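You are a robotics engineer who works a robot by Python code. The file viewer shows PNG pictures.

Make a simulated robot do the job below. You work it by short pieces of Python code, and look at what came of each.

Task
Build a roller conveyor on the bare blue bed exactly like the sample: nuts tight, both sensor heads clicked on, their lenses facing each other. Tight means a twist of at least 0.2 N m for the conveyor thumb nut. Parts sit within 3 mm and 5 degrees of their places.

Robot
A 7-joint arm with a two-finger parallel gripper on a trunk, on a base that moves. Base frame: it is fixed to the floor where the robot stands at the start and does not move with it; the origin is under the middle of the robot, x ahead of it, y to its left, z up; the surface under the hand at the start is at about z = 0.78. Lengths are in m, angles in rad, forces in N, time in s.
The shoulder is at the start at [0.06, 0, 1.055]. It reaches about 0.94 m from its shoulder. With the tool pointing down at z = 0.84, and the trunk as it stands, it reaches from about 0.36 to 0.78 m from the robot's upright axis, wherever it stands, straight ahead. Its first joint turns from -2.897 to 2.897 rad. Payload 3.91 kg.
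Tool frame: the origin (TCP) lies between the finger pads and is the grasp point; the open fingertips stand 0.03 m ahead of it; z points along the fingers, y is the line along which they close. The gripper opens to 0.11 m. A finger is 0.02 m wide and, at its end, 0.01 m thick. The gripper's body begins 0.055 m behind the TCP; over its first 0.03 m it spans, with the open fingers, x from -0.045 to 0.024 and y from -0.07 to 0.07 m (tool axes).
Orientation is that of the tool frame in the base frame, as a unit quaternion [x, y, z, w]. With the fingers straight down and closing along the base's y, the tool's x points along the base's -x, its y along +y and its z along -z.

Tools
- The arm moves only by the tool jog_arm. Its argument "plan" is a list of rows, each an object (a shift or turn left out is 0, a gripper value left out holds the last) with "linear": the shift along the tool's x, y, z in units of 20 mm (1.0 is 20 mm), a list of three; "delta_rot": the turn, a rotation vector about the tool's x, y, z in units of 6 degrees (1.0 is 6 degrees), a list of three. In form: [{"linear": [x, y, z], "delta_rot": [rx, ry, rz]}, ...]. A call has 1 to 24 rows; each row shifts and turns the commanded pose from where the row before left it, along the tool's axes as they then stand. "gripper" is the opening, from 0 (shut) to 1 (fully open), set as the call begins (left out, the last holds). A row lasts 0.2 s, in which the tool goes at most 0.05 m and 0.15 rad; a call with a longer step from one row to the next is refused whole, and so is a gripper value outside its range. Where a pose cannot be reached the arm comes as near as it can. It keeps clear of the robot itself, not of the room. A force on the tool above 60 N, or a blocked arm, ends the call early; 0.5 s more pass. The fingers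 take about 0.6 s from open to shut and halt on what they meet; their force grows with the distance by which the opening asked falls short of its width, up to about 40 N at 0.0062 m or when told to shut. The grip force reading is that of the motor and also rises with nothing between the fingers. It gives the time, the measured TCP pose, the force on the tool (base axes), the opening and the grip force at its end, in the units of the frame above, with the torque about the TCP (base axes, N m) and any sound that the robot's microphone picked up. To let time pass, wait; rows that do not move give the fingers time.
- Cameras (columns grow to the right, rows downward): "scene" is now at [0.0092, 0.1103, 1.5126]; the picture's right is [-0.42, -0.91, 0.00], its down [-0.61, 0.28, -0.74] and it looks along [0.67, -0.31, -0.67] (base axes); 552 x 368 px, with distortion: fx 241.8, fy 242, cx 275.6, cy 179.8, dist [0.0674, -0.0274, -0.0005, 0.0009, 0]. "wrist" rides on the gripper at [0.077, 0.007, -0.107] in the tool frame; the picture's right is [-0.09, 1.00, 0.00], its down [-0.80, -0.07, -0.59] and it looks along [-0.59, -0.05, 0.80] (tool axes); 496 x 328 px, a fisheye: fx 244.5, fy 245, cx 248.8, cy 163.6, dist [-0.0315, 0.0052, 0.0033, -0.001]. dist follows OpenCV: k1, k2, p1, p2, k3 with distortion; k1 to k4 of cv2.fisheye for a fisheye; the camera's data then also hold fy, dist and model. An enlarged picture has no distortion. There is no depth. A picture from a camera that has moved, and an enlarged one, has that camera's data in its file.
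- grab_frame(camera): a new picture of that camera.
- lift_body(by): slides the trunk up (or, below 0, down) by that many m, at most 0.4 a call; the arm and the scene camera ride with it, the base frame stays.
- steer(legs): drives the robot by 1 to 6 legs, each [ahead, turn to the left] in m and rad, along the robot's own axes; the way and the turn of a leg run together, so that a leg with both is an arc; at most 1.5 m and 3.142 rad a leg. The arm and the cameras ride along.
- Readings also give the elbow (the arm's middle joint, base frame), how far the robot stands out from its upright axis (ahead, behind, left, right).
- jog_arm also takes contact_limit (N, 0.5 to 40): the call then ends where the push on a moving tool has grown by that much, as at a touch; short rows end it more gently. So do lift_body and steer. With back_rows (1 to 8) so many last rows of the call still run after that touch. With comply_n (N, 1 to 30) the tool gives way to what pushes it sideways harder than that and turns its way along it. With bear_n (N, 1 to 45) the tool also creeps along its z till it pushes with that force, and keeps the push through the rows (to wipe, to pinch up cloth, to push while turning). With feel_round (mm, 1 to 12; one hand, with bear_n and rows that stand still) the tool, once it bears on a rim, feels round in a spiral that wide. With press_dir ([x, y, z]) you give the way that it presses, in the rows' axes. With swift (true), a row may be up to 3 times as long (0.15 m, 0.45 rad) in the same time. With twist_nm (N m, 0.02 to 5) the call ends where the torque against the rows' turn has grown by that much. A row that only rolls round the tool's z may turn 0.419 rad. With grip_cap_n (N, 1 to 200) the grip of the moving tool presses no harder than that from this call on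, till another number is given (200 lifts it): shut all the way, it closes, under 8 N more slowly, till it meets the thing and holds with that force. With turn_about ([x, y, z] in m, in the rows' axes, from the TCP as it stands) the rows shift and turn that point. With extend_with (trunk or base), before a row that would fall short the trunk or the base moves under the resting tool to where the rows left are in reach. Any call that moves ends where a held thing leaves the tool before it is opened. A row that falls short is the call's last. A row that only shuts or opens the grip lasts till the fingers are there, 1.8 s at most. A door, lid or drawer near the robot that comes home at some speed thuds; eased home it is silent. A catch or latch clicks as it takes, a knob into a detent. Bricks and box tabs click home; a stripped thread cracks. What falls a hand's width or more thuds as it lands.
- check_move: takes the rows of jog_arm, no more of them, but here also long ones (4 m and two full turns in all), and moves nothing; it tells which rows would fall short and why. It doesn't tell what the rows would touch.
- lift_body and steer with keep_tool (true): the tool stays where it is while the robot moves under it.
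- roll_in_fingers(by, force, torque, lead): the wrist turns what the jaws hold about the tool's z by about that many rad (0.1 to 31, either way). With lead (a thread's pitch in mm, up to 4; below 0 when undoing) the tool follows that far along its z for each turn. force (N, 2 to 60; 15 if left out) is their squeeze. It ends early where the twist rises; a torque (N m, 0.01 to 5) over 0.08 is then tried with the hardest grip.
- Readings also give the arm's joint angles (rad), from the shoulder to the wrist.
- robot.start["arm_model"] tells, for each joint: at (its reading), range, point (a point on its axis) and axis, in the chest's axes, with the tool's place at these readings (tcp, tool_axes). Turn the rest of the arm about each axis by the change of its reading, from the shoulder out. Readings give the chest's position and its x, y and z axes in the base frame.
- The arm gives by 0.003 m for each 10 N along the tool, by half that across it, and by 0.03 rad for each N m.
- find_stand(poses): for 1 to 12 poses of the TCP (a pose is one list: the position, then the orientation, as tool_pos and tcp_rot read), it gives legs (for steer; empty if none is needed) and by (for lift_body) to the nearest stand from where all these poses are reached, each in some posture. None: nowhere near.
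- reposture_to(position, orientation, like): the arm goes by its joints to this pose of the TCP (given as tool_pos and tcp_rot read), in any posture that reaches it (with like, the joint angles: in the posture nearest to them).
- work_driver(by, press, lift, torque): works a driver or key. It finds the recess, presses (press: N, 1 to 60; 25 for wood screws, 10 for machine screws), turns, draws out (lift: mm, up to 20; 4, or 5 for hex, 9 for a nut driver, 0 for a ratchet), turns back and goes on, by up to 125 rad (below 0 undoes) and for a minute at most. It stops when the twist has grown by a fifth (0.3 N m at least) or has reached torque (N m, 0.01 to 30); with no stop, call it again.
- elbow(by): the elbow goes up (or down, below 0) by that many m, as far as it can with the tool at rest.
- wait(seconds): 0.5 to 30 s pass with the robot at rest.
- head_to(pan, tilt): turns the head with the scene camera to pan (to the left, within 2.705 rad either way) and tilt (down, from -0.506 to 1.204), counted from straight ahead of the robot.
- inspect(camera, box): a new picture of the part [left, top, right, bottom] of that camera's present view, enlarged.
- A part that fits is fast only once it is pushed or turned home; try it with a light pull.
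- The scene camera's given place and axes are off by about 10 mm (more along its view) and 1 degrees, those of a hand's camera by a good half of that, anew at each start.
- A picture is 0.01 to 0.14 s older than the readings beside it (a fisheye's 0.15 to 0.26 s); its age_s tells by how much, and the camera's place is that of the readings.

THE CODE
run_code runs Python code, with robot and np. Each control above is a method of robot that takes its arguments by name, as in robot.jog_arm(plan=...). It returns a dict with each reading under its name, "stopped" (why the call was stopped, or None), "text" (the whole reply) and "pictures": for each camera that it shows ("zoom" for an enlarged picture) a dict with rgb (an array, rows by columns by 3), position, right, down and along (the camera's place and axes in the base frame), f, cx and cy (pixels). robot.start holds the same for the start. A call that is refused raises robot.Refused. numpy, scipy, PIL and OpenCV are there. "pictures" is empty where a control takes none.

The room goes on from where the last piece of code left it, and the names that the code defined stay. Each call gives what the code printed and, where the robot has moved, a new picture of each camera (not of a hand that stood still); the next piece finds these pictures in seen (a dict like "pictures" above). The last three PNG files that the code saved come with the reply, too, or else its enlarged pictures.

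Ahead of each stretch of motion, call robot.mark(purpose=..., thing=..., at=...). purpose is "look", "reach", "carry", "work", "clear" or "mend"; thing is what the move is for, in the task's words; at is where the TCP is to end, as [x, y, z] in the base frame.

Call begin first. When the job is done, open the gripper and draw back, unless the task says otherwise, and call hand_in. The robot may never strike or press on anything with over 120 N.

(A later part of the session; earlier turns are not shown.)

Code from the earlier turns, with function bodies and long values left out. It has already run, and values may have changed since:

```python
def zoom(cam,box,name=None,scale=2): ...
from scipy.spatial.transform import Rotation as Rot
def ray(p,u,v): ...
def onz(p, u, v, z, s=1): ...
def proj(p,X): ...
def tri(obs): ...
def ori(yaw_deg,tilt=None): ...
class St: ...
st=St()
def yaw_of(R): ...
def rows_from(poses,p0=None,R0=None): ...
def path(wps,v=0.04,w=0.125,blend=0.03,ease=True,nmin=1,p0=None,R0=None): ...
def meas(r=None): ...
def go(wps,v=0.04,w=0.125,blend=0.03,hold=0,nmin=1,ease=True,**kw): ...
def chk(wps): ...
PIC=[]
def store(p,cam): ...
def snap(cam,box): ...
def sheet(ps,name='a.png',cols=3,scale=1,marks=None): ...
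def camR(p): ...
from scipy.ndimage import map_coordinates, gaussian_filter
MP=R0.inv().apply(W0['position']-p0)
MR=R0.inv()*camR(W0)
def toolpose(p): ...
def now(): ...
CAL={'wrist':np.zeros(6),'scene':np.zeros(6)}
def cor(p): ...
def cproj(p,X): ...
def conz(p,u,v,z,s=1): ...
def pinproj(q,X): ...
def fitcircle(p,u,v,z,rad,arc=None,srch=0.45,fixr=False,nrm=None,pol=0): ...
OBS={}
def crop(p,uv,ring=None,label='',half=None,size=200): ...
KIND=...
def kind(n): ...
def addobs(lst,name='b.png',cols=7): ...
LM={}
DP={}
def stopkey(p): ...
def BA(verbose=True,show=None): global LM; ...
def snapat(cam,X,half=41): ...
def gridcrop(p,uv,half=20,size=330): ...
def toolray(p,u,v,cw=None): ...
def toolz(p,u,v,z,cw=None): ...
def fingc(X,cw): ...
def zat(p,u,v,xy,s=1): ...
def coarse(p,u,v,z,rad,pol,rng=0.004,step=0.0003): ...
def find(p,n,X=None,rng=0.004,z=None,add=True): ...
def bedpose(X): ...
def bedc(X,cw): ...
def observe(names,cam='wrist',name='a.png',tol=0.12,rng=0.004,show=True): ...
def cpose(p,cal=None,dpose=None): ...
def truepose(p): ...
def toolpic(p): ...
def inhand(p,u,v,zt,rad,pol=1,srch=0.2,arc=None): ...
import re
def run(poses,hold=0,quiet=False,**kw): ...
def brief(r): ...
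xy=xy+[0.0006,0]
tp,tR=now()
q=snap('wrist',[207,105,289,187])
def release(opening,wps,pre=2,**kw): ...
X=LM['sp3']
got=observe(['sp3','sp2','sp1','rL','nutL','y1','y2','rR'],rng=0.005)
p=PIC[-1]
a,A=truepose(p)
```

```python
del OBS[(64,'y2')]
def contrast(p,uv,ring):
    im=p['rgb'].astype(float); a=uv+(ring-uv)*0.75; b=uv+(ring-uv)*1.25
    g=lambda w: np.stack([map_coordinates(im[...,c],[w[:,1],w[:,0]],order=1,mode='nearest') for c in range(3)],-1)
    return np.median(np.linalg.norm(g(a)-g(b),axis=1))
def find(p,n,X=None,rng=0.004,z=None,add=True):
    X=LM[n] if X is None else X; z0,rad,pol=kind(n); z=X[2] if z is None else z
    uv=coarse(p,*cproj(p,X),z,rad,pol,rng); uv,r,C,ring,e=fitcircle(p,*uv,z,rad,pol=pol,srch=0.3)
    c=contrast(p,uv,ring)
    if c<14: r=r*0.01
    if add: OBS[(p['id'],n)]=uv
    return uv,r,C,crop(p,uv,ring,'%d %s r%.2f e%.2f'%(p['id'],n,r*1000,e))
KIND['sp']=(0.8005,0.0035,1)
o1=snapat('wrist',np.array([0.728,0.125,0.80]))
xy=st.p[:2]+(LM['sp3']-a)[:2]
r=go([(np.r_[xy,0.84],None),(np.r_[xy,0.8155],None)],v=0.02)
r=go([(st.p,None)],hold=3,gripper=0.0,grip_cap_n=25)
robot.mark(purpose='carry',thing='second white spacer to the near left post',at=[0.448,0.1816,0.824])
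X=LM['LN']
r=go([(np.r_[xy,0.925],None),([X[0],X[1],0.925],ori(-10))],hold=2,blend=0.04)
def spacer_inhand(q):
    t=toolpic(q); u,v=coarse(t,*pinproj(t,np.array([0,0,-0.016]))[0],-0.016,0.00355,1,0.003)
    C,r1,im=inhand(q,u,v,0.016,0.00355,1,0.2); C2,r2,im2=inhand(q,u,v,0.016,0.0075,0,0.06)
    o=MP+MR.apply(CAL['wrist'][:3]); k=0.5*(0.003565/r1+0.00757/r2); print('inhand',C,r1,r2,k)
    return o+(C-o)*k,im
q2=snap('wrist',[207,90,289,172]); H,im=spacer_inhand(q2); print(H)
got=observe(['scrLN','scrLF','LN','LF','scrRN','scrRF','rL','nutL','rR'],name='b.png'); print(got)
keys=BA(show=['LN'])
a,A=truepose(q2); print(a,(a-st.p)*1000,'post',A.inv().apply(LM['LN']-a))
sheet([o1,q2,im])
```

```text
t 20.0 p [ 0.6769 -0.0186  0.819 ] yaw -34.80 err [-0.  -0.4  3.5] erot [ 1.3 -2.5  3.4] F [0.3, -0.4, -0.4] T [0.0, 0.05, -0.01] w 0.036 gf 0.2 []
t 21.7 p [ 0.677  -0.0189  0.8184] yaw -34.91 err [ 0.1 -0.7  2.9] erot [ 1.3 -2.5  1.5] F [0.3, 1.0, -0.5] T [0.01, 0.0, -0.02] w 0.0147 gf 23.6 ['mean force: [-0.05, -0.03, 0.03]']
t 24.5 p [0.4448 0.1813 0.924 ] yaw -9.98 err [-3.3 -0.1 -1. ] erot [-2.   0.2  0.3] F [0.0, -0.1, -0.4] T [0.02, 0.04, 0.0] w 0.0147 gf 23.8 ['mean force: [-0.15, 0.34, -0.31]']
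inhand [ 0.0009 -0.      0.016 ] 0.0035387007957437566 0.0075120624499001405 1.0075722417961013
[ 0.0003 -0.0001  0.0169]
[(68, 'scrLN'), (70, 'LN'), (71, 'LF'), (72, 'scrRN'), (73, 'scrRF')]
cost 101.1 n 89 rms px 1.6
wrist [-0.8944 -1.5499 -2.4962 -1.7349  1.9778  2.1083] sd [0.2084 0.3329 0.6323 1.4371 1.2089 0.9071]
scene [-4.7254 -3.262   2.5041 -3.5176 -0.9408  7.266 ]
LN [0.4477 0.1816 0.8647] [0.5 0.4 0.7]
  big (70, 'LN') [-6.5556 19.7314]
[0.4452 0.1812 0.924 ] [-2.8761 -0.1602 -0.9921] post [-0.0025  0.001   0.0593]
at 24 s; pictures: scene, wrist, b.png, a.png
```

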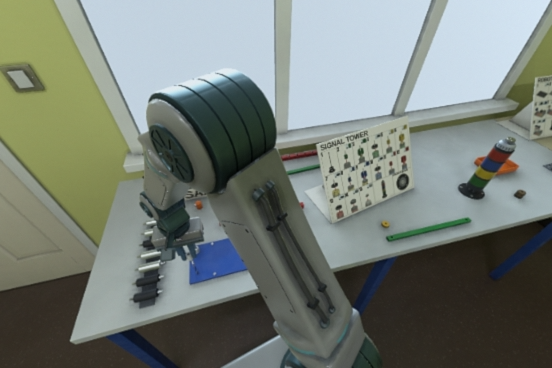

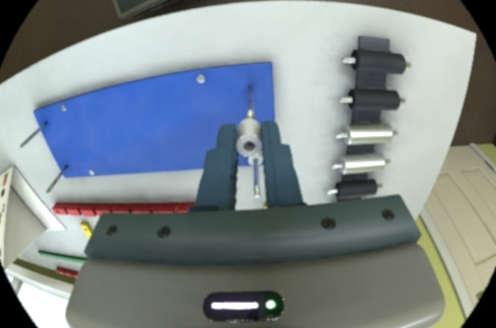

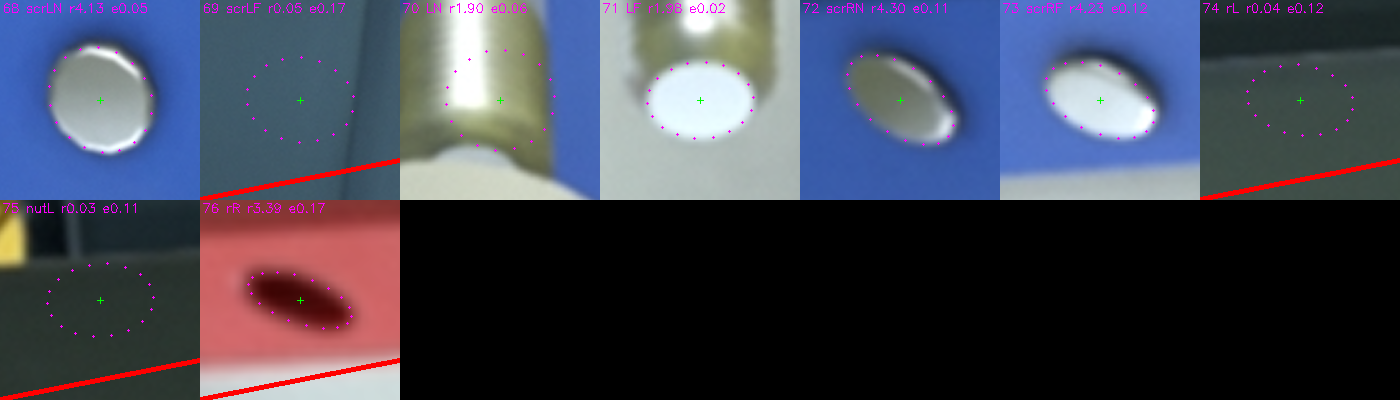

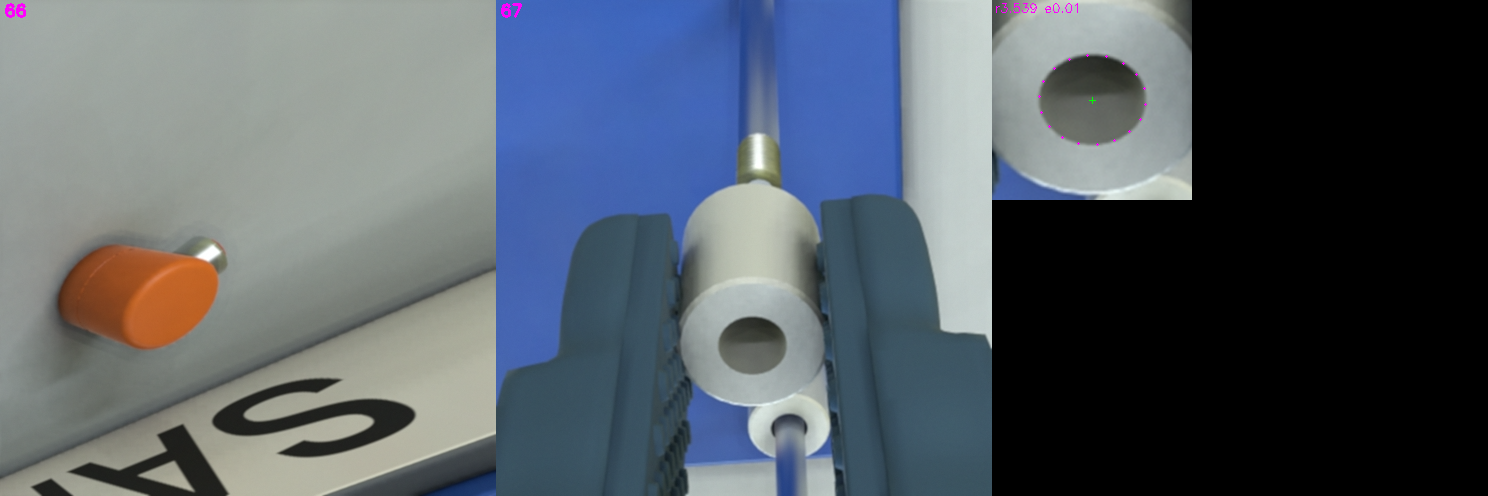

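```python
del OBS[(70,'LN')]
keys=BA(verbose=False)
a,A=truepose(q2); d=LM['LN']-(a+A.apply(H)); print(d)
xy=st.p[:2]+d[:2]
r=go([(np.r_[xy,0.915],None),(np.r_[xy,0.909],None)],v=0.006,blend=0,ease=False,hold=1)
q2=snap('wrist',[207,90,289,172])
got=observe(['scrLN','LF','scrRN','scrRF','RN','RF'],name='b.png'); print(got)
keys=BA(show=['LN'])
a,A=truepose(q2); print(a,(a-st.p)*1000,'post',A.inv().apply(LM['LN']-a)); print(cproj(q2,LM['LN']-[0,0,0.02]),cproj(q2,LM['LN']-[0,0,0.05]))
sheet([q2])
```

```text
[ 0.0036  0.     -0.042 ]
t 25.6 p [0.4527 0.1813 0.9095] yaw -9.98 err [ 1.  -0.1  0.5] erot [-2.   0.2  0.3] F [0.8, -0.2, 0.5] T [-0.01, 0.0, 0.03] w 0.0147 gf 23.6 []
[(78, 'scrLN'), (79, 'LF'), (80, 'scrRN'), (81, 'scrRF'), (82, 'RN'), (83, 'RF')]
cost 39.8 n 94 rms px 0.31
wrist [-0.872  -1.8395 -2.6081 -3.4948  1.8627  1.9531] sd [0.2008 0.3218 0.6298 1.3324 1.1602 0.8954]
scene [-4.6826 -3.5896  2.5971 -3.7661 -0.782   7.6322]
LN [0.4478 0.1813 0.8652] [0.5 0.4 0.7]
  big (83, 'RF') [-2.0092  1.4586]
[0.4514 0.1818 0.9091] [-0.3041  0.4146  0.1467] post [ 0.0034 -0.0011  0.0439]
[244.7863 130.2772] [245.6118  44.4471]
at 26 s; pictures: scene, wrist, b.png, a.png
```

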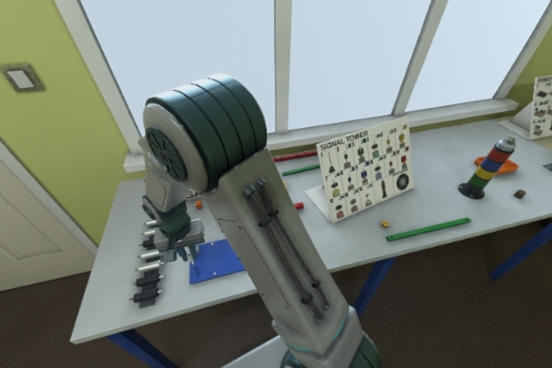

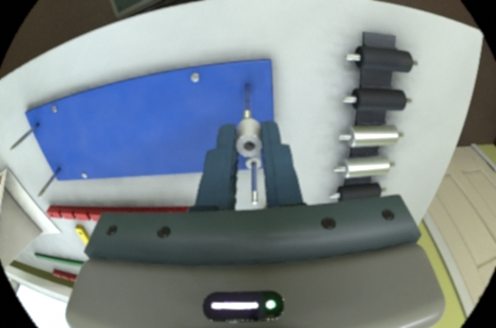

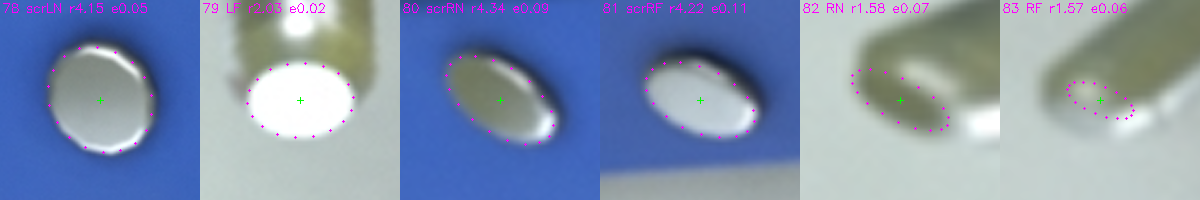

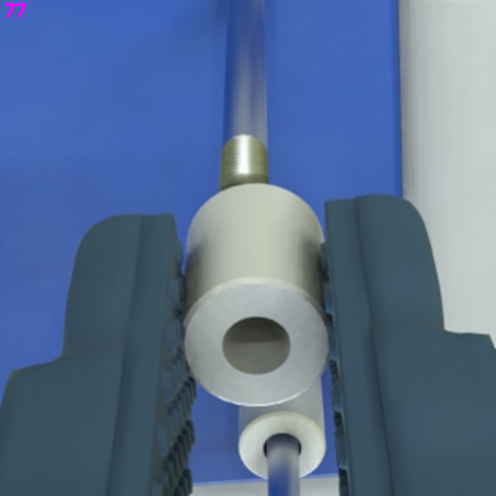

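```python
del OBS[(83,'RF')]
xy=(LM['LN']-st.R.apply(H))[:2]; print(xy)
r=go([(np.r_[xy,0.9075],None),(np.r_[xy,0.885],None)],v=0.004,blend=0,ease=False,contact_limit=6)
if not r['stopped']:
    r=go([(np.r_[xy,0.821],None)],v=0.005,ease=False,contact_limit=8)
print(now()[0])
q=snap('wrist',[207,105,289,187]); sheet([q])
```

```text
[0.4482 0.1813]
t 27.4 p [0.4475 0.1815 0.8864] yaw -9.98 err [-0.7  0.2  1.4] erot [-0.5 -6.   0.3] F [3.6, 1.1, 0.7] T [0.03, -0.11, 0.01] w 0.0147 gf 23.6 []
t 30.9 p [0.4497 0.1812 0.826 ] yaw -9.87 err [ 1.5 -0.1  0.1] erot [-2.3 -3.8  2.3] F [0.3, 0.3, 0.9] T [-0.02, 0.0, -0.02] w 0.0147 gf 23.8 ["stopped in row 13: the force on the tool changed by as much as was asked; the commanded pose now lies on the row's line, as far along as the tool got"]
[0.4492 0.1805 0.8258]
at 31 s; pictures: scene, wrist, a.png
```

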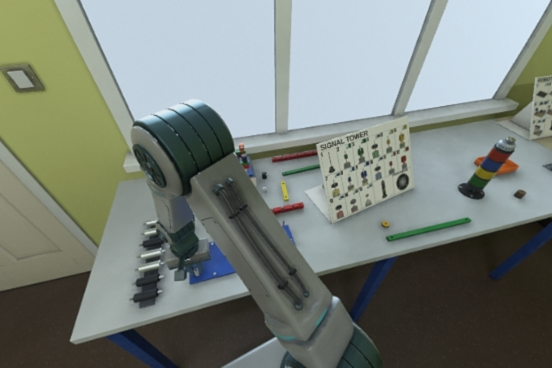

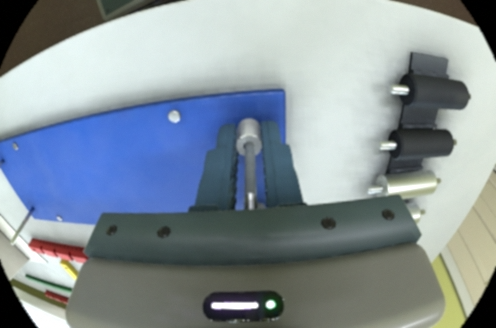

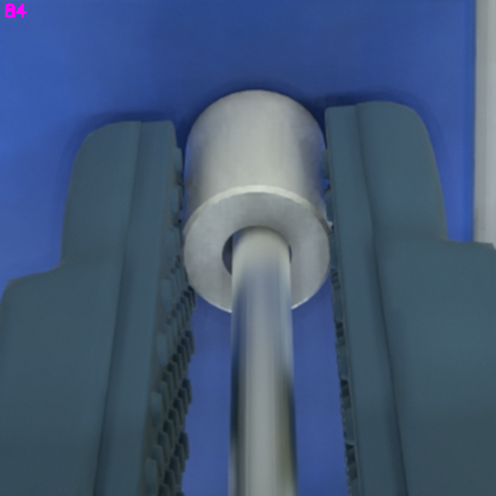

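```python
a=[snap('scene',[205,130,297,191])]
sheet(a,scale=2.5)
```

```text
at 31 s; pictures: a.png
```

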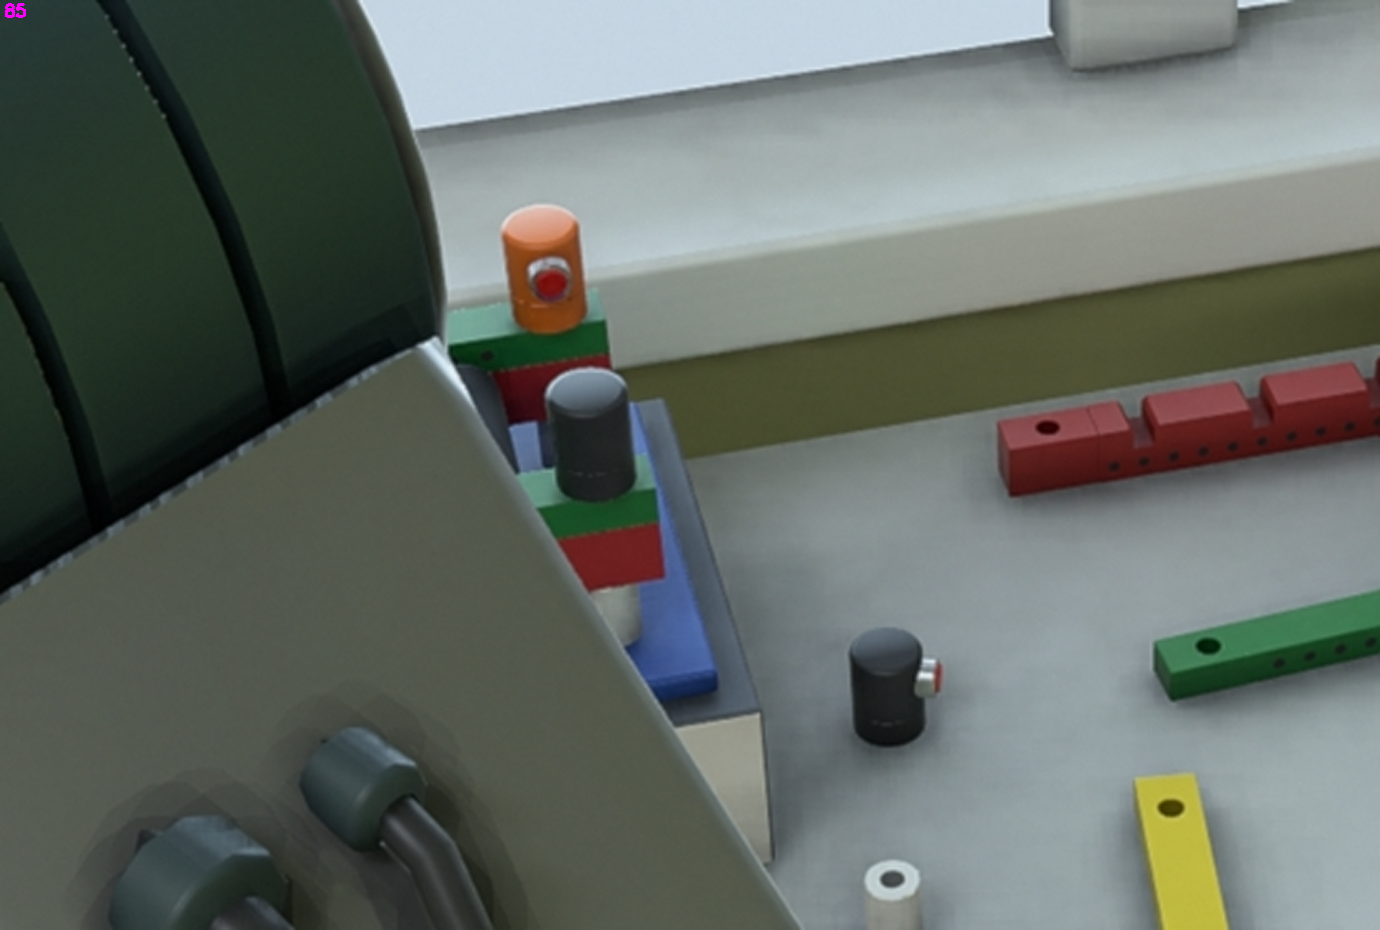

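```python
def clear_up(thing,z,opening,v=0.03):
    robot.mark(purpose='clear',thing=thing,at=[float(st.p[0]),float(st.p[1]),z])
    return release(opening,[(np.r_[st.p[:2],z],None)],v=v)
def fetch_spacer(n,yaw,via,thing):
    X=LM[n]; robot.mark(purpose='reach',thing=thing,at=[float(X[0]),float(X[1]),0.816])
    ps=path(via+[([X[0],X[1],0.885],ori(yaw)),([X[0],X[1],0.84],None)])
    ps+=path([([X[0],X[1],0.816],None)],v=0.008,ease=False,p0=ps[-1][0],R0=ps[-1][1])
    run(ps)
    q=snapat('wrist',X); uv,r_,C,im=find(q,n,add=False); a,A=truepose(q); off=A.inv().apply(C-a); print('spacer in tool',off,r_)
    assert abs(off[0])<0.004 and abs(off[1])<0.005 and abs(r_/0.00356-1)<0.06
    go([(st.p,None)],hold=2,gripper=0.0,grip_cap_n=25)
def over_post(n,yaw,via,gap=0.006):
    X=LM[n]; z=X[2]+0.0385+gap
    ps=path(via+[([X[0],X[1],z+0.02],ori(yaw))],blend=0.04)
    ps+=path([([X[0],X[1],z],None)],v=0.007,ease=False,p0=ps[-1][0],R0=ps[-1][1])
    return run(ps)
clear_up('second white spacer',0.905,0.33)
fetch_spacer('sp2',-10,[([0.49,0.14,0.915],None)],'third white spacer')
robot.mark(purpose='carry',thing='third white spacer to the far right post',at=[0.4734,-0.128,0.825])
over_post('RF',-10,[(np.r_[st.p[:2],0.91],None)])
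q2=snap('wrist',[207,90,289,172]); H,im=spacer_inhand(q2); print(H)
got=observe(['scrRF','scrRN','RN','scrLF','scrLN','rR','rL','y1'],name='b.png'); print(got)
keys=BA(show=['RF'])
a,A=truepose(q2); print(a,(a-st.p)*1000,'post',A.inv().apply(LM['RF']-a)); print(cproj(q2,LM['RF']-[0,0,0.02]),cproj(q2,LM['RF']-[0,0,0.05]))
sheet([q2,im])
```

```text
t 32.7 p [0.4476 0.1831 0.907 ] yaw -9.87 err [-0.6  1.8  2. ] erot [-2.3 -3.8  2.3] F [-0.9, 0.0, 0.6] T [-0.02, -0.02, -0.02] w 0.0359 gf 0.0 []
t 36.0 p [ 0.6677 -0.0653  0.8153] yaw -9.87 err [ 0.1 -1.6 -0.7] erot [-2.2 -1.8  2.3] F [-0.2, -0.3, 1.0] T [0.02, 0.01, 0.03] w 0.0359 gf 0.0 []
spacer in tool [0.0002 0.0008 0.0152] 0.003544010366003246
t 37.5 p [ 0.6679 -0.0652  0.8156] yaw -9.87 err [ 0.3 -1.5 -0.4] erot [-2.2 -1.8  2.3] F [-0.1, 0.9, -0.9] T [0.0, -0.01, 0.04] w 0.0149 gf 23.3 ['mean force: [-0.04, -0.05, 0.17]']
t 40.4 p [ 0.4729 -0.1277  0.8971] yaw -9.87 err [-0.1  0.3  1.3] erot [-2.2 -1.8  2.3] F [-0.2, -0.3, 0.6] T [0.02, 0.0, 0.0] w 0.0149 gf 23.3 []
inhand [-0.0014 -0.0002  0.016 ] 0.0036102816464432187 0.007705561947196304 0.9849324231313639
[-0.0002 -0.0001  0.0141]
[(88, 'scrRF'), (91, 'scrLF'), (92, 'scrLN'), (93, 'rR'), (94, 'rL')]
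cost 33.0 n 98 rms px 0.28
wrist [-0.8453 -1.6816 -2.5768 -2.5029  1.6914  2.0271] sd [0.1873 0.3149 0.628  1.2634 1.0744 0.8722]
scene [-4.955  -3.6158  2.4637 -3.9757 -0.3463  7.7477]
RF [ 0.4728 -0.1281  0.8514] [0.6 0.3 0.6]
[ 0.4726 -0.1277  0.897 ] [-0.4775  0.3434  1.2615] post [-0.0004 -0.0002  0.0456]
[254.0978 151.8771] [253.8587  65.6552]
at 40 s; pictures: scene, wrist, b.png, a.png
```

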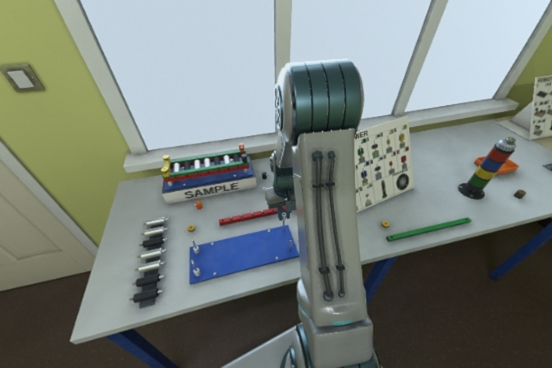

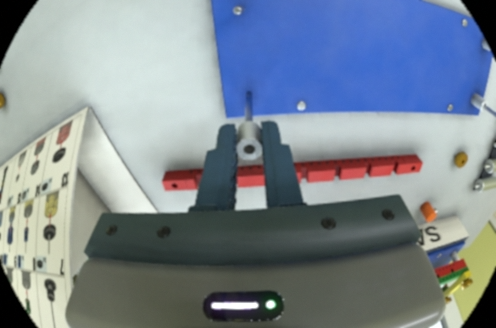

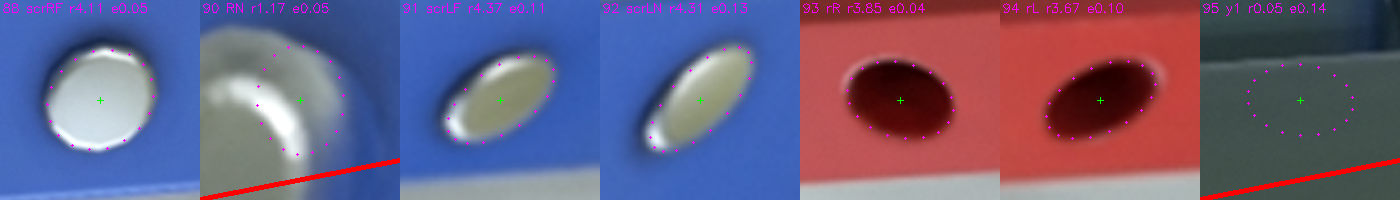

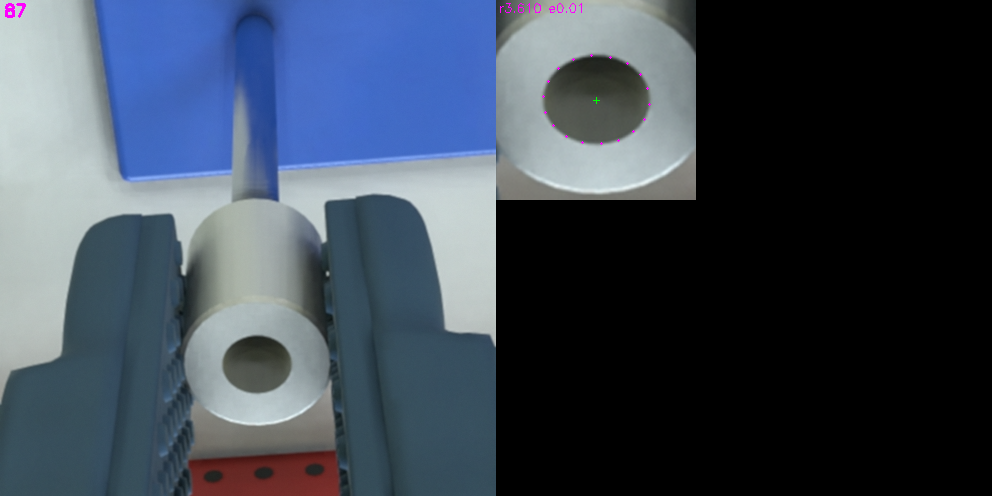

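```python
sS=snap('scene',[158,138,258,205]); sR=snap('scene',[110,205,202,310]); sheet([sS],'b.png',scale=2.5)
def slide_down(n,H,zend):
    xy=(LM[n]-st.R.apply(H))[:2]; print(xy)
    r=go([(np.r_[xy,st.p[2]-0.002],None),(np.r_[xy,zend],None)],v=0.005,blend=0,ease=False,contact_limit=8)
    print(now()[0]); return r
r=slide_down('RF',H,0.818)
q=snap('wrist',[207,105,289,187]); sheet([q])
```

```text
[ 0.4727 -0.128 ]
t 44.2 p [ 0.473  -0.1278  0.8224] yaw -9.87 err [0.3 0.2 0.4] erot [-2.2 -1.8  2.3] F [-0.6, 0.5, 1.0] T [0.02, 0.0, -0.03] w 0.0149 gf 24.0 ["stopped in row 16: the force on the tool changed by as much as was asked; the commanded pose now lies on the row's line, as far along as the tool got"]
[ 0.4729 -0.1274  0.8217]
at 44 s; pictures: scene, wrist, b.png, a.png
```

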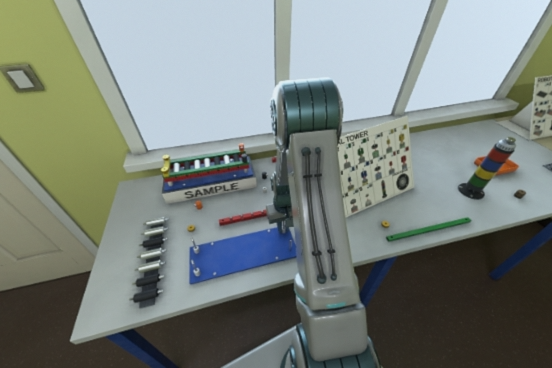

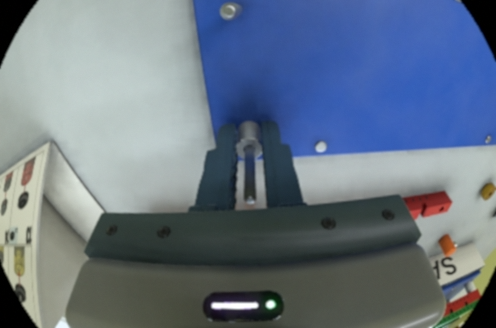

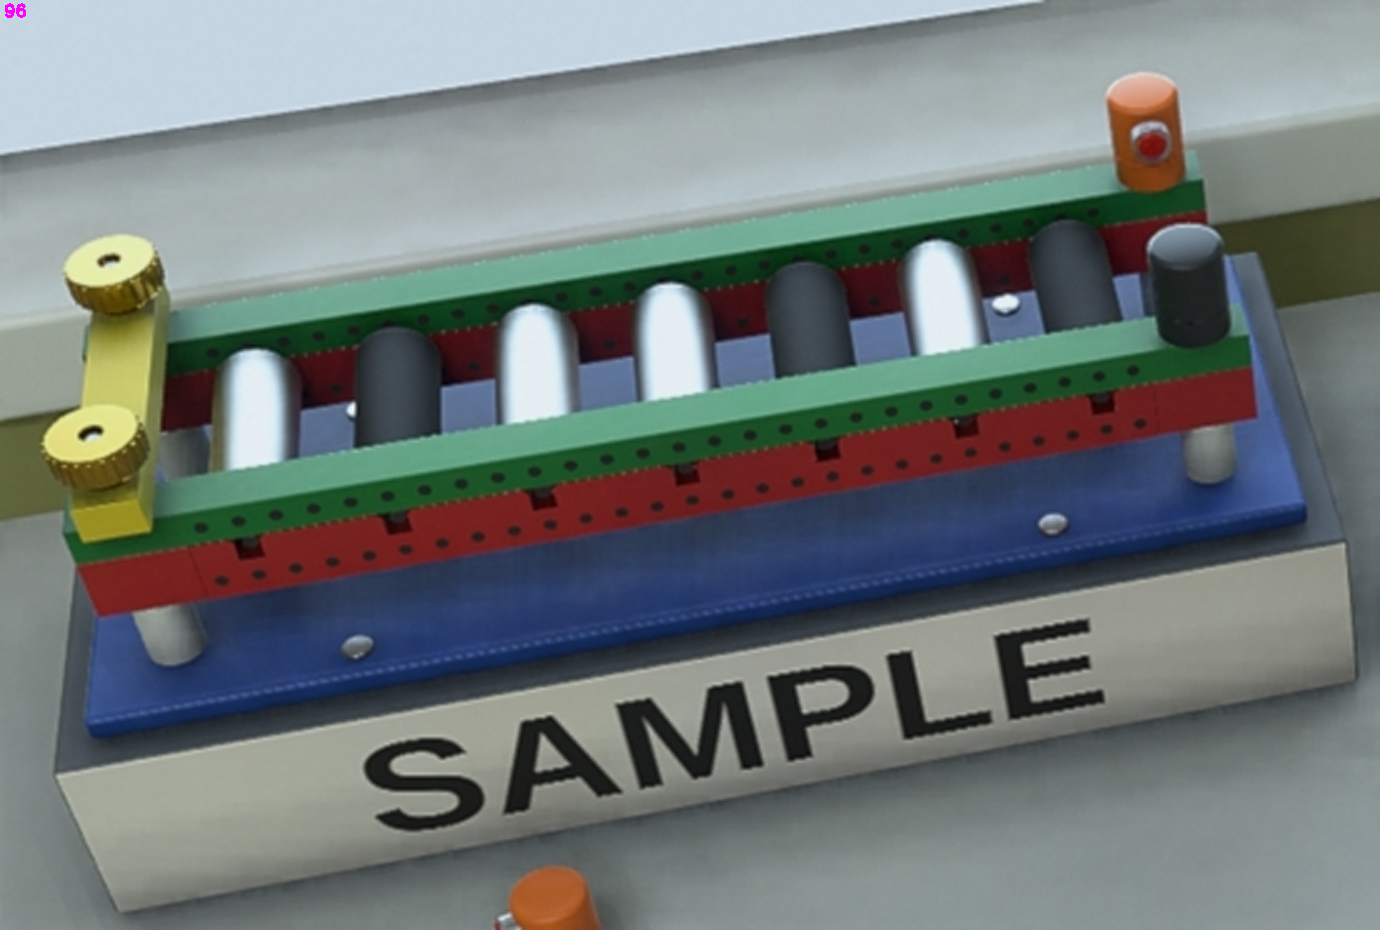

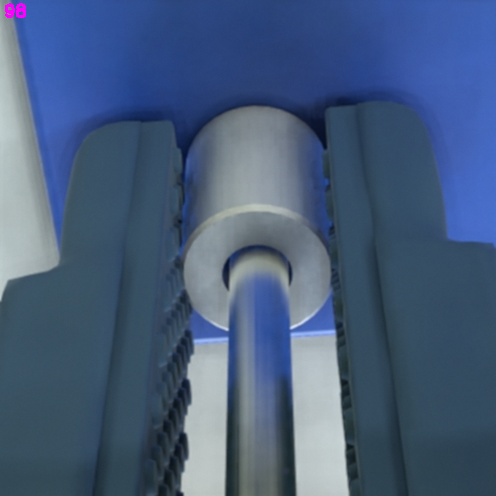

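```python
clear_up('third white spacer',0.892,0.33)
fetch_spacer('sp1',0,[([0.52,-0.132,0.90],None)],'fourth white spacer')
robot.mark(purpose='carry',thing='fourth white spacer to the near right post',at=[0.3943,-0.114,0.825])
over_post('RN',-10,[(np.r_[st.p[:2],0.915],None)])
q2=snap('wrist',[207,90,289,172]); H,im=spacer_inhand(q2); print(H)
got=observe(['scrRF','scrRN','scrLF','scrLN','LN','LF','nutR','g1L'],name='b.png'); print(got)
keys=BA(show=['RN'])
a,A=truepose(q2); print(a,(a-st.p)*1000,'post',A.inv().apply(LM['RN']-a)); print(cproj(q2,LM['RN']-[0,0,0.02]),cproj(q2,LM['RN']-[0,0,0.05]))
sheet([q2,im])
```

```text
t 46.1 p [ 0.4732 -0.129   0.8918] yaw -9.87 err [ 0.5 -1.  -0.2] erot [-2.3 -3.8  2.3] F [0.3, -0.4, 0.2] T [-0.02, 0.02, 0.01] w 0.0358 gf 0.1 []
t 48.8 p [ 0.6932 -0.1506  0.8162] yaw 0.23 err [ 2.  -1.5  0.2] erot [-2.  0.  4.] F [0.2, -0.4, -0.3] T [0.05, -0.02, 0.0] w 0.0358 gf 0.1 []
spacer in tool [0.0019 0.0008 0.0158] 0.003516375134125251
t 50.3 p [ 0.6929 -0.1503  0.8167] yaw 0.23 err [ 1.7 -1.2  0.7] erot [-2.  0.  4.] F [0.5, -0.2, 0.1] T [0.0, 0.0, 0.01] w 0.0148 gf 23.8 ['mean force: [-0.11, -0.01, 0.1]']
t 53.5 p [ 0.3919 -0.1149  0.8967] yaw -10.10 err [-2.2 -1.1  0.8] erot [-2.   0.2 -1.7] F [0.4, -0.1, -0.6] T [-0.03, -0.02, 0.01] w 0.0148 gf 23.3 []
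inhand [ 0.0009 -0.      0.016 ] 0.0035379778659300337 0.007564409729470014 1.0041883783846401
[ 0.0005 -0.0001  0.0165]
[(102, 'scrRN')]
cost 37.2 n 99 rms px 0.28
wrist [-0.8406 -1.7237 -2.612  -2.7603  1.6173  2.3565] sd [0.1832 0.3144 0.627  1.2573 1.0441 0.8562]
scene [-4.9225 -3.4205  2.2678 -4.0159 -0.1018  8.0347]
RN [ 0.3937 -0.1139  0.8513] [0.5 0.4 0.6]
[ 0.393  -0.1143  0.8972] [-1.0472 -0.4396  1.2861] post [-0.0005  0.0005  0.0459]
[258.6851 151.1169] [257.1362  64.411 ]
at 53 s; pictures: scene, wrist, b.png, a.png
```

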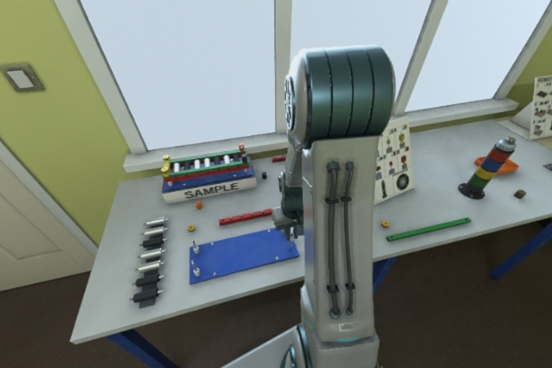

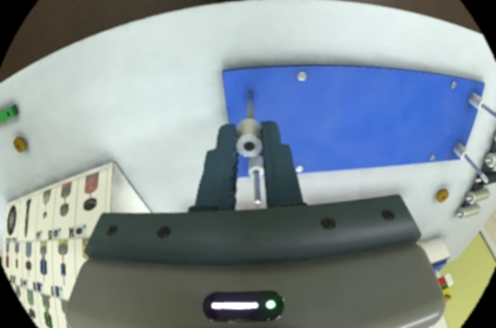

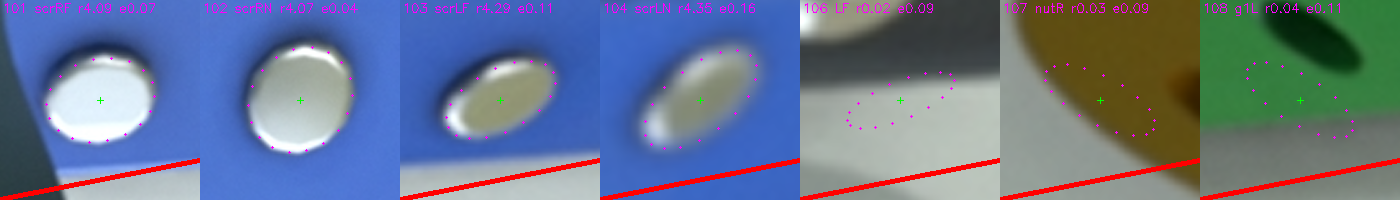

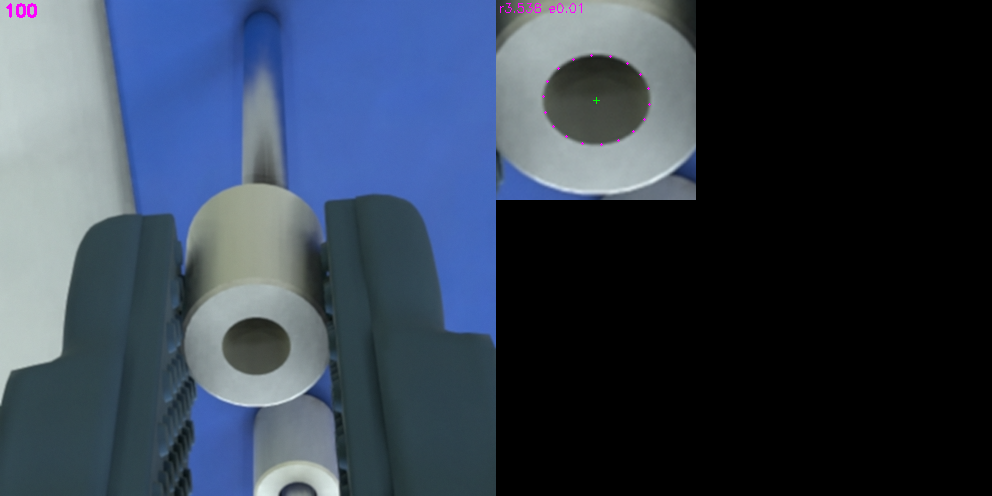

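```python
ims=[]
del OBS[(102,'scrRN')]; DP.pop(stopkey(q2))
for pid,n in [(101,'scrRF'),(102,'scrRN'),(103,'scrLF'),(104,'scrLN'),(107,'nutR'),(108,'g1L')]:
    uv,r_,C,im=find(PIC[pid],n,rng=0.012); ims.append(im); print(n,(C-LM[n])*1000)
sheet(ims,cols=6)
keys=BA(show=['RN']); print(DP[stopkey(q2)]*1000)
a,A=truepose(q2); print(a,(a-st.p)*1000,(A*st.R.inv()).as_rotvec()*1000,'post',A.inv().apply(LM['RN']-a)); b,B=toolpose(q2); print(b,(B*st.R.inv()).as_rotvec()*1000)
print(cproj(q2,LM['RN']-[0,0,0.02]),cproj(q2,LM['RN']-[0,0,0.05]))
print(st.last['text'])
```

```text
scrRF [-4.9595 -0.4929  0.    ]
scrRN [-2.5398 -0.896   0.    ]
scrLF [-5.7658 -4.6037  0.    ]
scrLN [-3.2009 -5.2607  0.    ]
nutR [-1.3307  8.4617  0.    ]
g1L [-0.3353  7.9773  0.    ]
cost 49.3 n 104 rms px 0.28
wrist [-0.8955 -1.7808 -2.62   -3.1481  1.9656  2.2405] sd [0.1772 0.3108 0.6268 1.2187 1.009  0.8475]
scene [-4.3733 -2.8187  2.7475 -3.598  -0.9419  8.214 ]
RN [ 0.394  -0.1139  0.8509] [0.5 0.4 0.6]
[ 0.6317  2.7241 -2.7701 -2.5467 -0.3854  0.0977]
[ 0.392  -0.1146  0.9004] [-2.0557 -0.7532  4.5085] [-0.2247 -2.1025 -0.6996] post [-0.0017  0.0011  0.0495]
[ 0.3911 -0.1149  0.8964] [ 0.6798  0.2909 -0.3878]
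[263.9648 146.6541] [262.1635  61.7491]
time_s: 53.5
tool_pos: [0.3919, -0.1149, 0.8967]
tcp_rot: [0.088, 0.996, -0.001, 0.0]
ft_force: [0.4, -0.1, -0.6]
torque: [-0.03, -0.02, 0.01]
gripper_width: 0.0148
gripper_force: 23.3
joint angles: [0.305, 0.344, -0.03, 2.344, 0.021, 0.452, -0.176]
elbow: [0.2142, -0.0493, 1.401]
joints allow a turn about the tool's z of: [4.189, -4.014]
trunk travel left (down, up): [-0.5, 0.11]
robot x, y, heading: [0.0027, -0.001, 0.001]
stands out: [0.449, 0.25, 0.258, 0.258]
chest position: [0.0009, -0.0003, 1.0542]
chest axes: [[1.0, 0.0, -0.0002], [0.0, 1.0, 0.0], [0.0002, 0.0, 1.0]]
head pan, tilt: [-0.435, 0.74]
at 53 s; pictures: a.png
```

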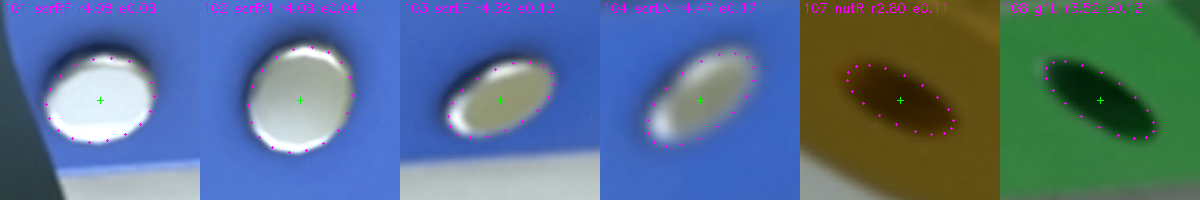

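```python
r=robot.wait(seconds=0.8); st.last=r; brief(r)
q2=snap('wrist',[207,90,289,172])
got=observe(['scrRF','scrRN','scrLF','scrLN','nutR','g1L'],name='b.png',rng=0.006); print(got)
keys=BA(show=['RN'])
a,A=truepose(q2); print(a,(a-st.p)*1000,(A*st.R.inv()).as_rotvec()*1000,'post',A.inv().apply(LM['RN']-a)); b,B=toolpose(q2); print((b-st.p)*1000,(B*st.R.inv()).as_rotvec()*1000)
```

```text
t 54.3 p [ 0.3921 -0.115   0.8972] yaw -10.10 err [-2.  -1.2  1.3] erot [-2.   0.2 -1.7] F [-0.3, -0.3, -0.7] T [-0.01, 0.0, -0.01] w 0.0148 gf 24.0 ['mean force: [0.16, -0.05, 0.14]']
[(110, 'scrRF'), (111, 'scrRN'), (112, 'scrLF'), (113, 'scrLN'), (114, 'nutR'), (115, 'g1L')]
cost 50.8 n 110 rms px 0.28
wrist [-0.8702 -1.7667 -2.6297 -3.0428  1.8058  2.2901] sd [0.1703 0.3081 0.6259 1.1887 0.964  0.8299]
scene [-4.4166 -2.8526  2.6159 -3.6664 -0.7767  8.2775]
RN [ 0.3938 -0.1139  0.8509] [0.5 0.3 0.6]
[ 0.392  -0.1148  0.8965] [-2.0926 -0.933   0.5989] [ 0.0763 -1.3553 -0.3129] post [-0.0016  0.0012  0.0456]
[-2.8329 -1.2483  0.9779] [ 0.2274 -1.2121 -0.3873]
at 54 s; pictures: scene, wrist, b.png
```

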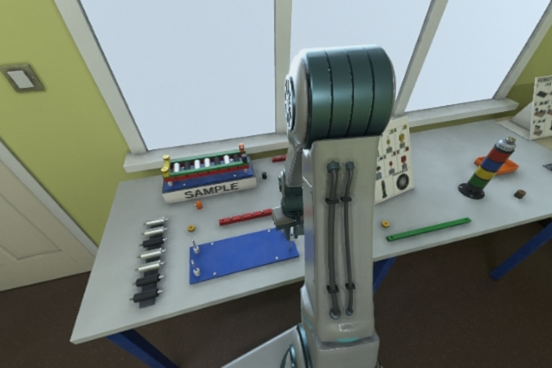

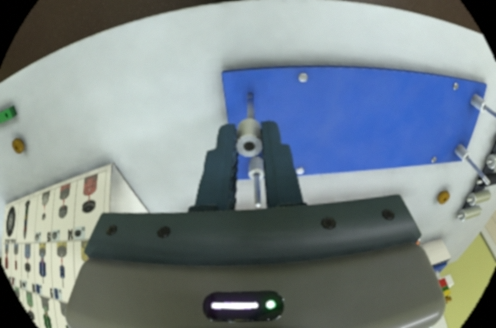

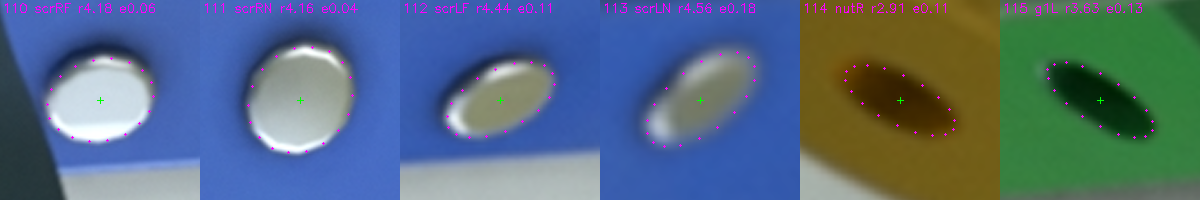

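```python
e=(a-st.p)[:2]; xy=(LM['RN']-st.R.apply(H))[:2]-0.5*e; print(xy)
r=go([(np.r_[xy,st.p[2]-0.002],None),(np.r_[xy,0.820],None)],v=0.005,blend=0,ease=False,contact_limit=8)
print(now()[0])
q=snap('wrist',[207,105,289,187]); sheet([q])
```

```text
[ 0.3954 -0.1134]
t 58.2 p [ 0.3943 -0.1142  0.8252] yaw -10.10 err [-1.1 -0.8 -0.3] erot [-2.   0.2 -1.7] F [0.4, 1.1, 0.4] T [-0.02, 0.01, 0.0] w 0.0148 gf 23.5 ["stopped in row 16: the force on the tool changed by as much as was asked; the commanded pose now lies on the row's line, as far along as the tool got"]
[ 0.3948 -0.113   0.8258]
at 58 s; pictures: scene, wrist, a.png
```

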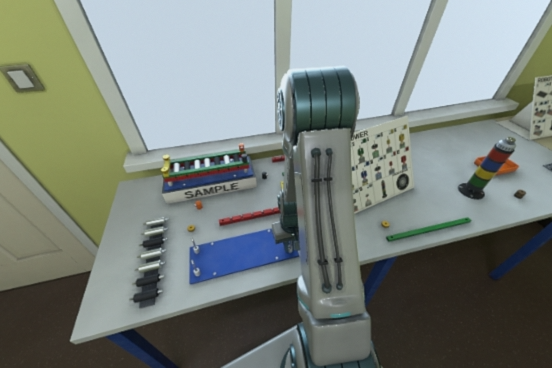

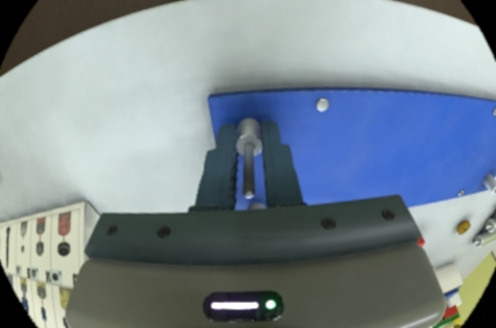

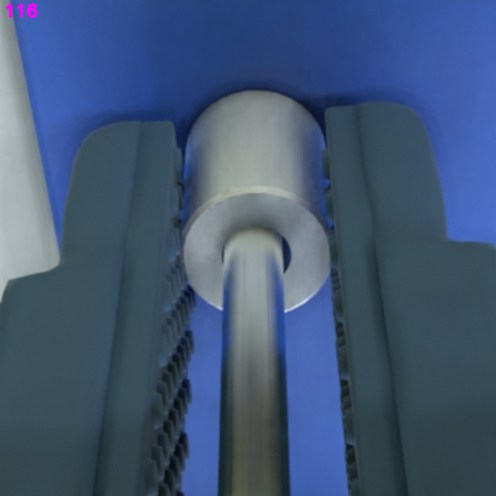

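```python
ZT=0.7785
BL=conz(PIC[33],490,355,ZT); BR=conz(PIC[21],414,252,ZT); BK=conz(PIC[33],327,163,ZT); print(BL,BR,BK)
e=(BR-BL)/np.linalg.norm(BR-BL)
def onplane(p,u,v,X0,n):
    o,d=ray(cor(p),u,v); return o+d*((X0-o)@n)/(d@n)
TL=onplane(PIC[30],398,28,BL,e); TR=onplane(PIC[32],405,69,BR,e); print(TL,TR)
c,th,_=bedpose(LM); print(c,np.degrees(th))
def P(x,y,z,yaw): return [x,y,z]+[float(a) for a in ori(yaw).as_quat()]
far=[P(0.835,-0.424,0.815,79.8),P(0.735,-0.427,0.812,83.5)]
bed=[P(0.421,0.034,0.84,79.8),P(0.421,0.034,0.92,79.8),P(0.5,0.02,0.84,79.8)]
print(robot.find_stand(poses=far)['text'])
print(robot.find_stand(poses=far+bed)['text'])
print(robot.find_stand(poses=far+bed+[P(0.70,0.28,0.81,79.8),P(0.44,0.32,0.81,79.8),P(0.394,-0.114,0.88,-10),P(0.265,-0.6,0.81,79.8),P(0.344,-0.477,0.81,-40)])['text'])
# sill and window
print('sill',[conz(PIC[30],100,123,ZT),conz(PIC[30],380,62,ZT)])
```

```text
[ 0.4303 -0.3082  0.7785] [ 0.441  -0.7252  0.7785] [ 0.6191 -0.3013  0.7785]
[ 0.5826 -0.3043  1.041 ] [ 0.5896 -0.7213  1.0427]
[0.4601 0.0266] -10.303169661872195
legs: [[0.0, -0.464], [0.3354, 0.0], [0.0, 0.464]]
by: 0.1
legs: [[0.0, -0.464], [0.3354, 0.0], [0.0, 0.464]]
by: -0.3
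legs: [[0.0, -0.244], [0.3092, 0.0], [0.0, -0.017]]
by: -0.3
sill [array([ 0.8879, -0.2439,  0.7785]), array([ 0.8615, -0.4948,  0.7785])]
at 58 s; pictures: scene, wrist
```

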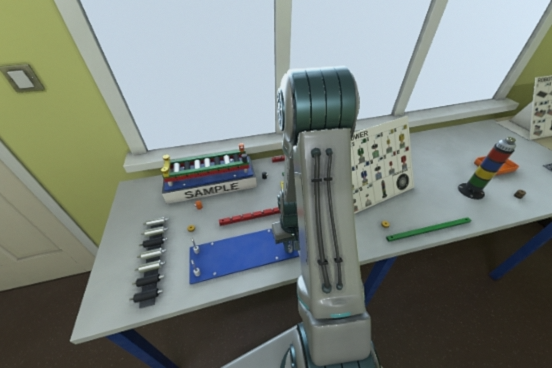

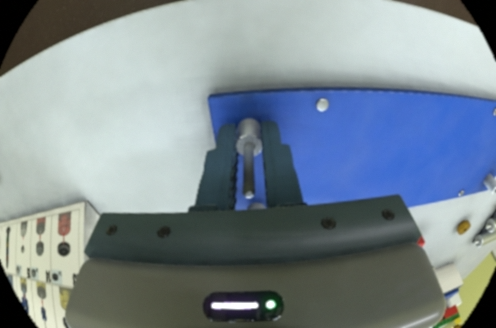

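```python
clear_up('fourth white spacer',0.895,0.33)
def railpose(a,b):
    c=(LM[a]+LM[b])/2; d=LM[a]-LM[b]; return c,np.degrees(np.arctan2(d[1],d[0]))
rc,ry=railpose('rL','rR'); print(rc,ry)
robot.mark(purpose='reach',thing='first red rail',at=[float(rc[0]),float(rc[1]),0.813])
ps=path([([0.46,-0.105,0.91],ori(25)),([rc[0],rc[1],0.895],ori(ry)),([rc[0],rc[1],0.86],None)])
run(ps,hold=2)
got=observe(['scrRF','scrLF','rL','rR','y1','y2','LF','nutL','scrLN'],name='b.png',rng=0.005); print(got)
keys=BA(show=['rL','rR'])
q=snap('wrist',[160,0,340,200])
a,A=truepose(q); print(a,(a-st.p)*1000,(A*st.R.inv()).as_rotvec()*1000)
sheet([q],scale=2)
```

```text
t 60.0 p [ 0.3971 -0.1161  0.8939] yaw -10.10 err [ 1.7 -2.7 -1.1] erot [-2.2 -1.8 -1.7] F [-0.1, 0.2, -0.5] T [0.03, 0.0, 0.0] w 0.0358 gf 0.1 []
[ 0.5786 -0.0919  0.7982] 79.72767845332204
t 63.6 p [ 0.5782 -0.0939  0.8603] yaw 80.02 err [-0.4 -2.   0.3] erot [-2.8  0.3  5.1] F [0.1, -0.7, 0.0] T [-0.02, 0.01, -0.01] w 0.0358 gf 0.1 ['mean force: [0.11, 0.09, -0.44]']
[(117, 'scrRF'), (121, 'y2')]
cost 51.4 n 112 rms px 0.27
wrist [-0.881  -1.7249 -2.4886 -2.9589  1.9407  2.2153] sd [0.1699 0.3054 0.5764 1.1677 0.9544 0.8228]
scene [-4.4098 -2.8998  2.8254 -3.7242 -0.87    8.2066]
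rL [0.6055 0.0557 0.7981] [0.4 0.3 0.6]
rR [ 0.552  -0.2395  0.798 ] [0.5 0.3 0.6]
[ 0.578  -0.0938  0.8579] [-0.5652 -1.9256 -2.0923] [-2.4427  1.8953  5.0625]
at 64 s; pictures: scene, wrist, b.png, a.png
```

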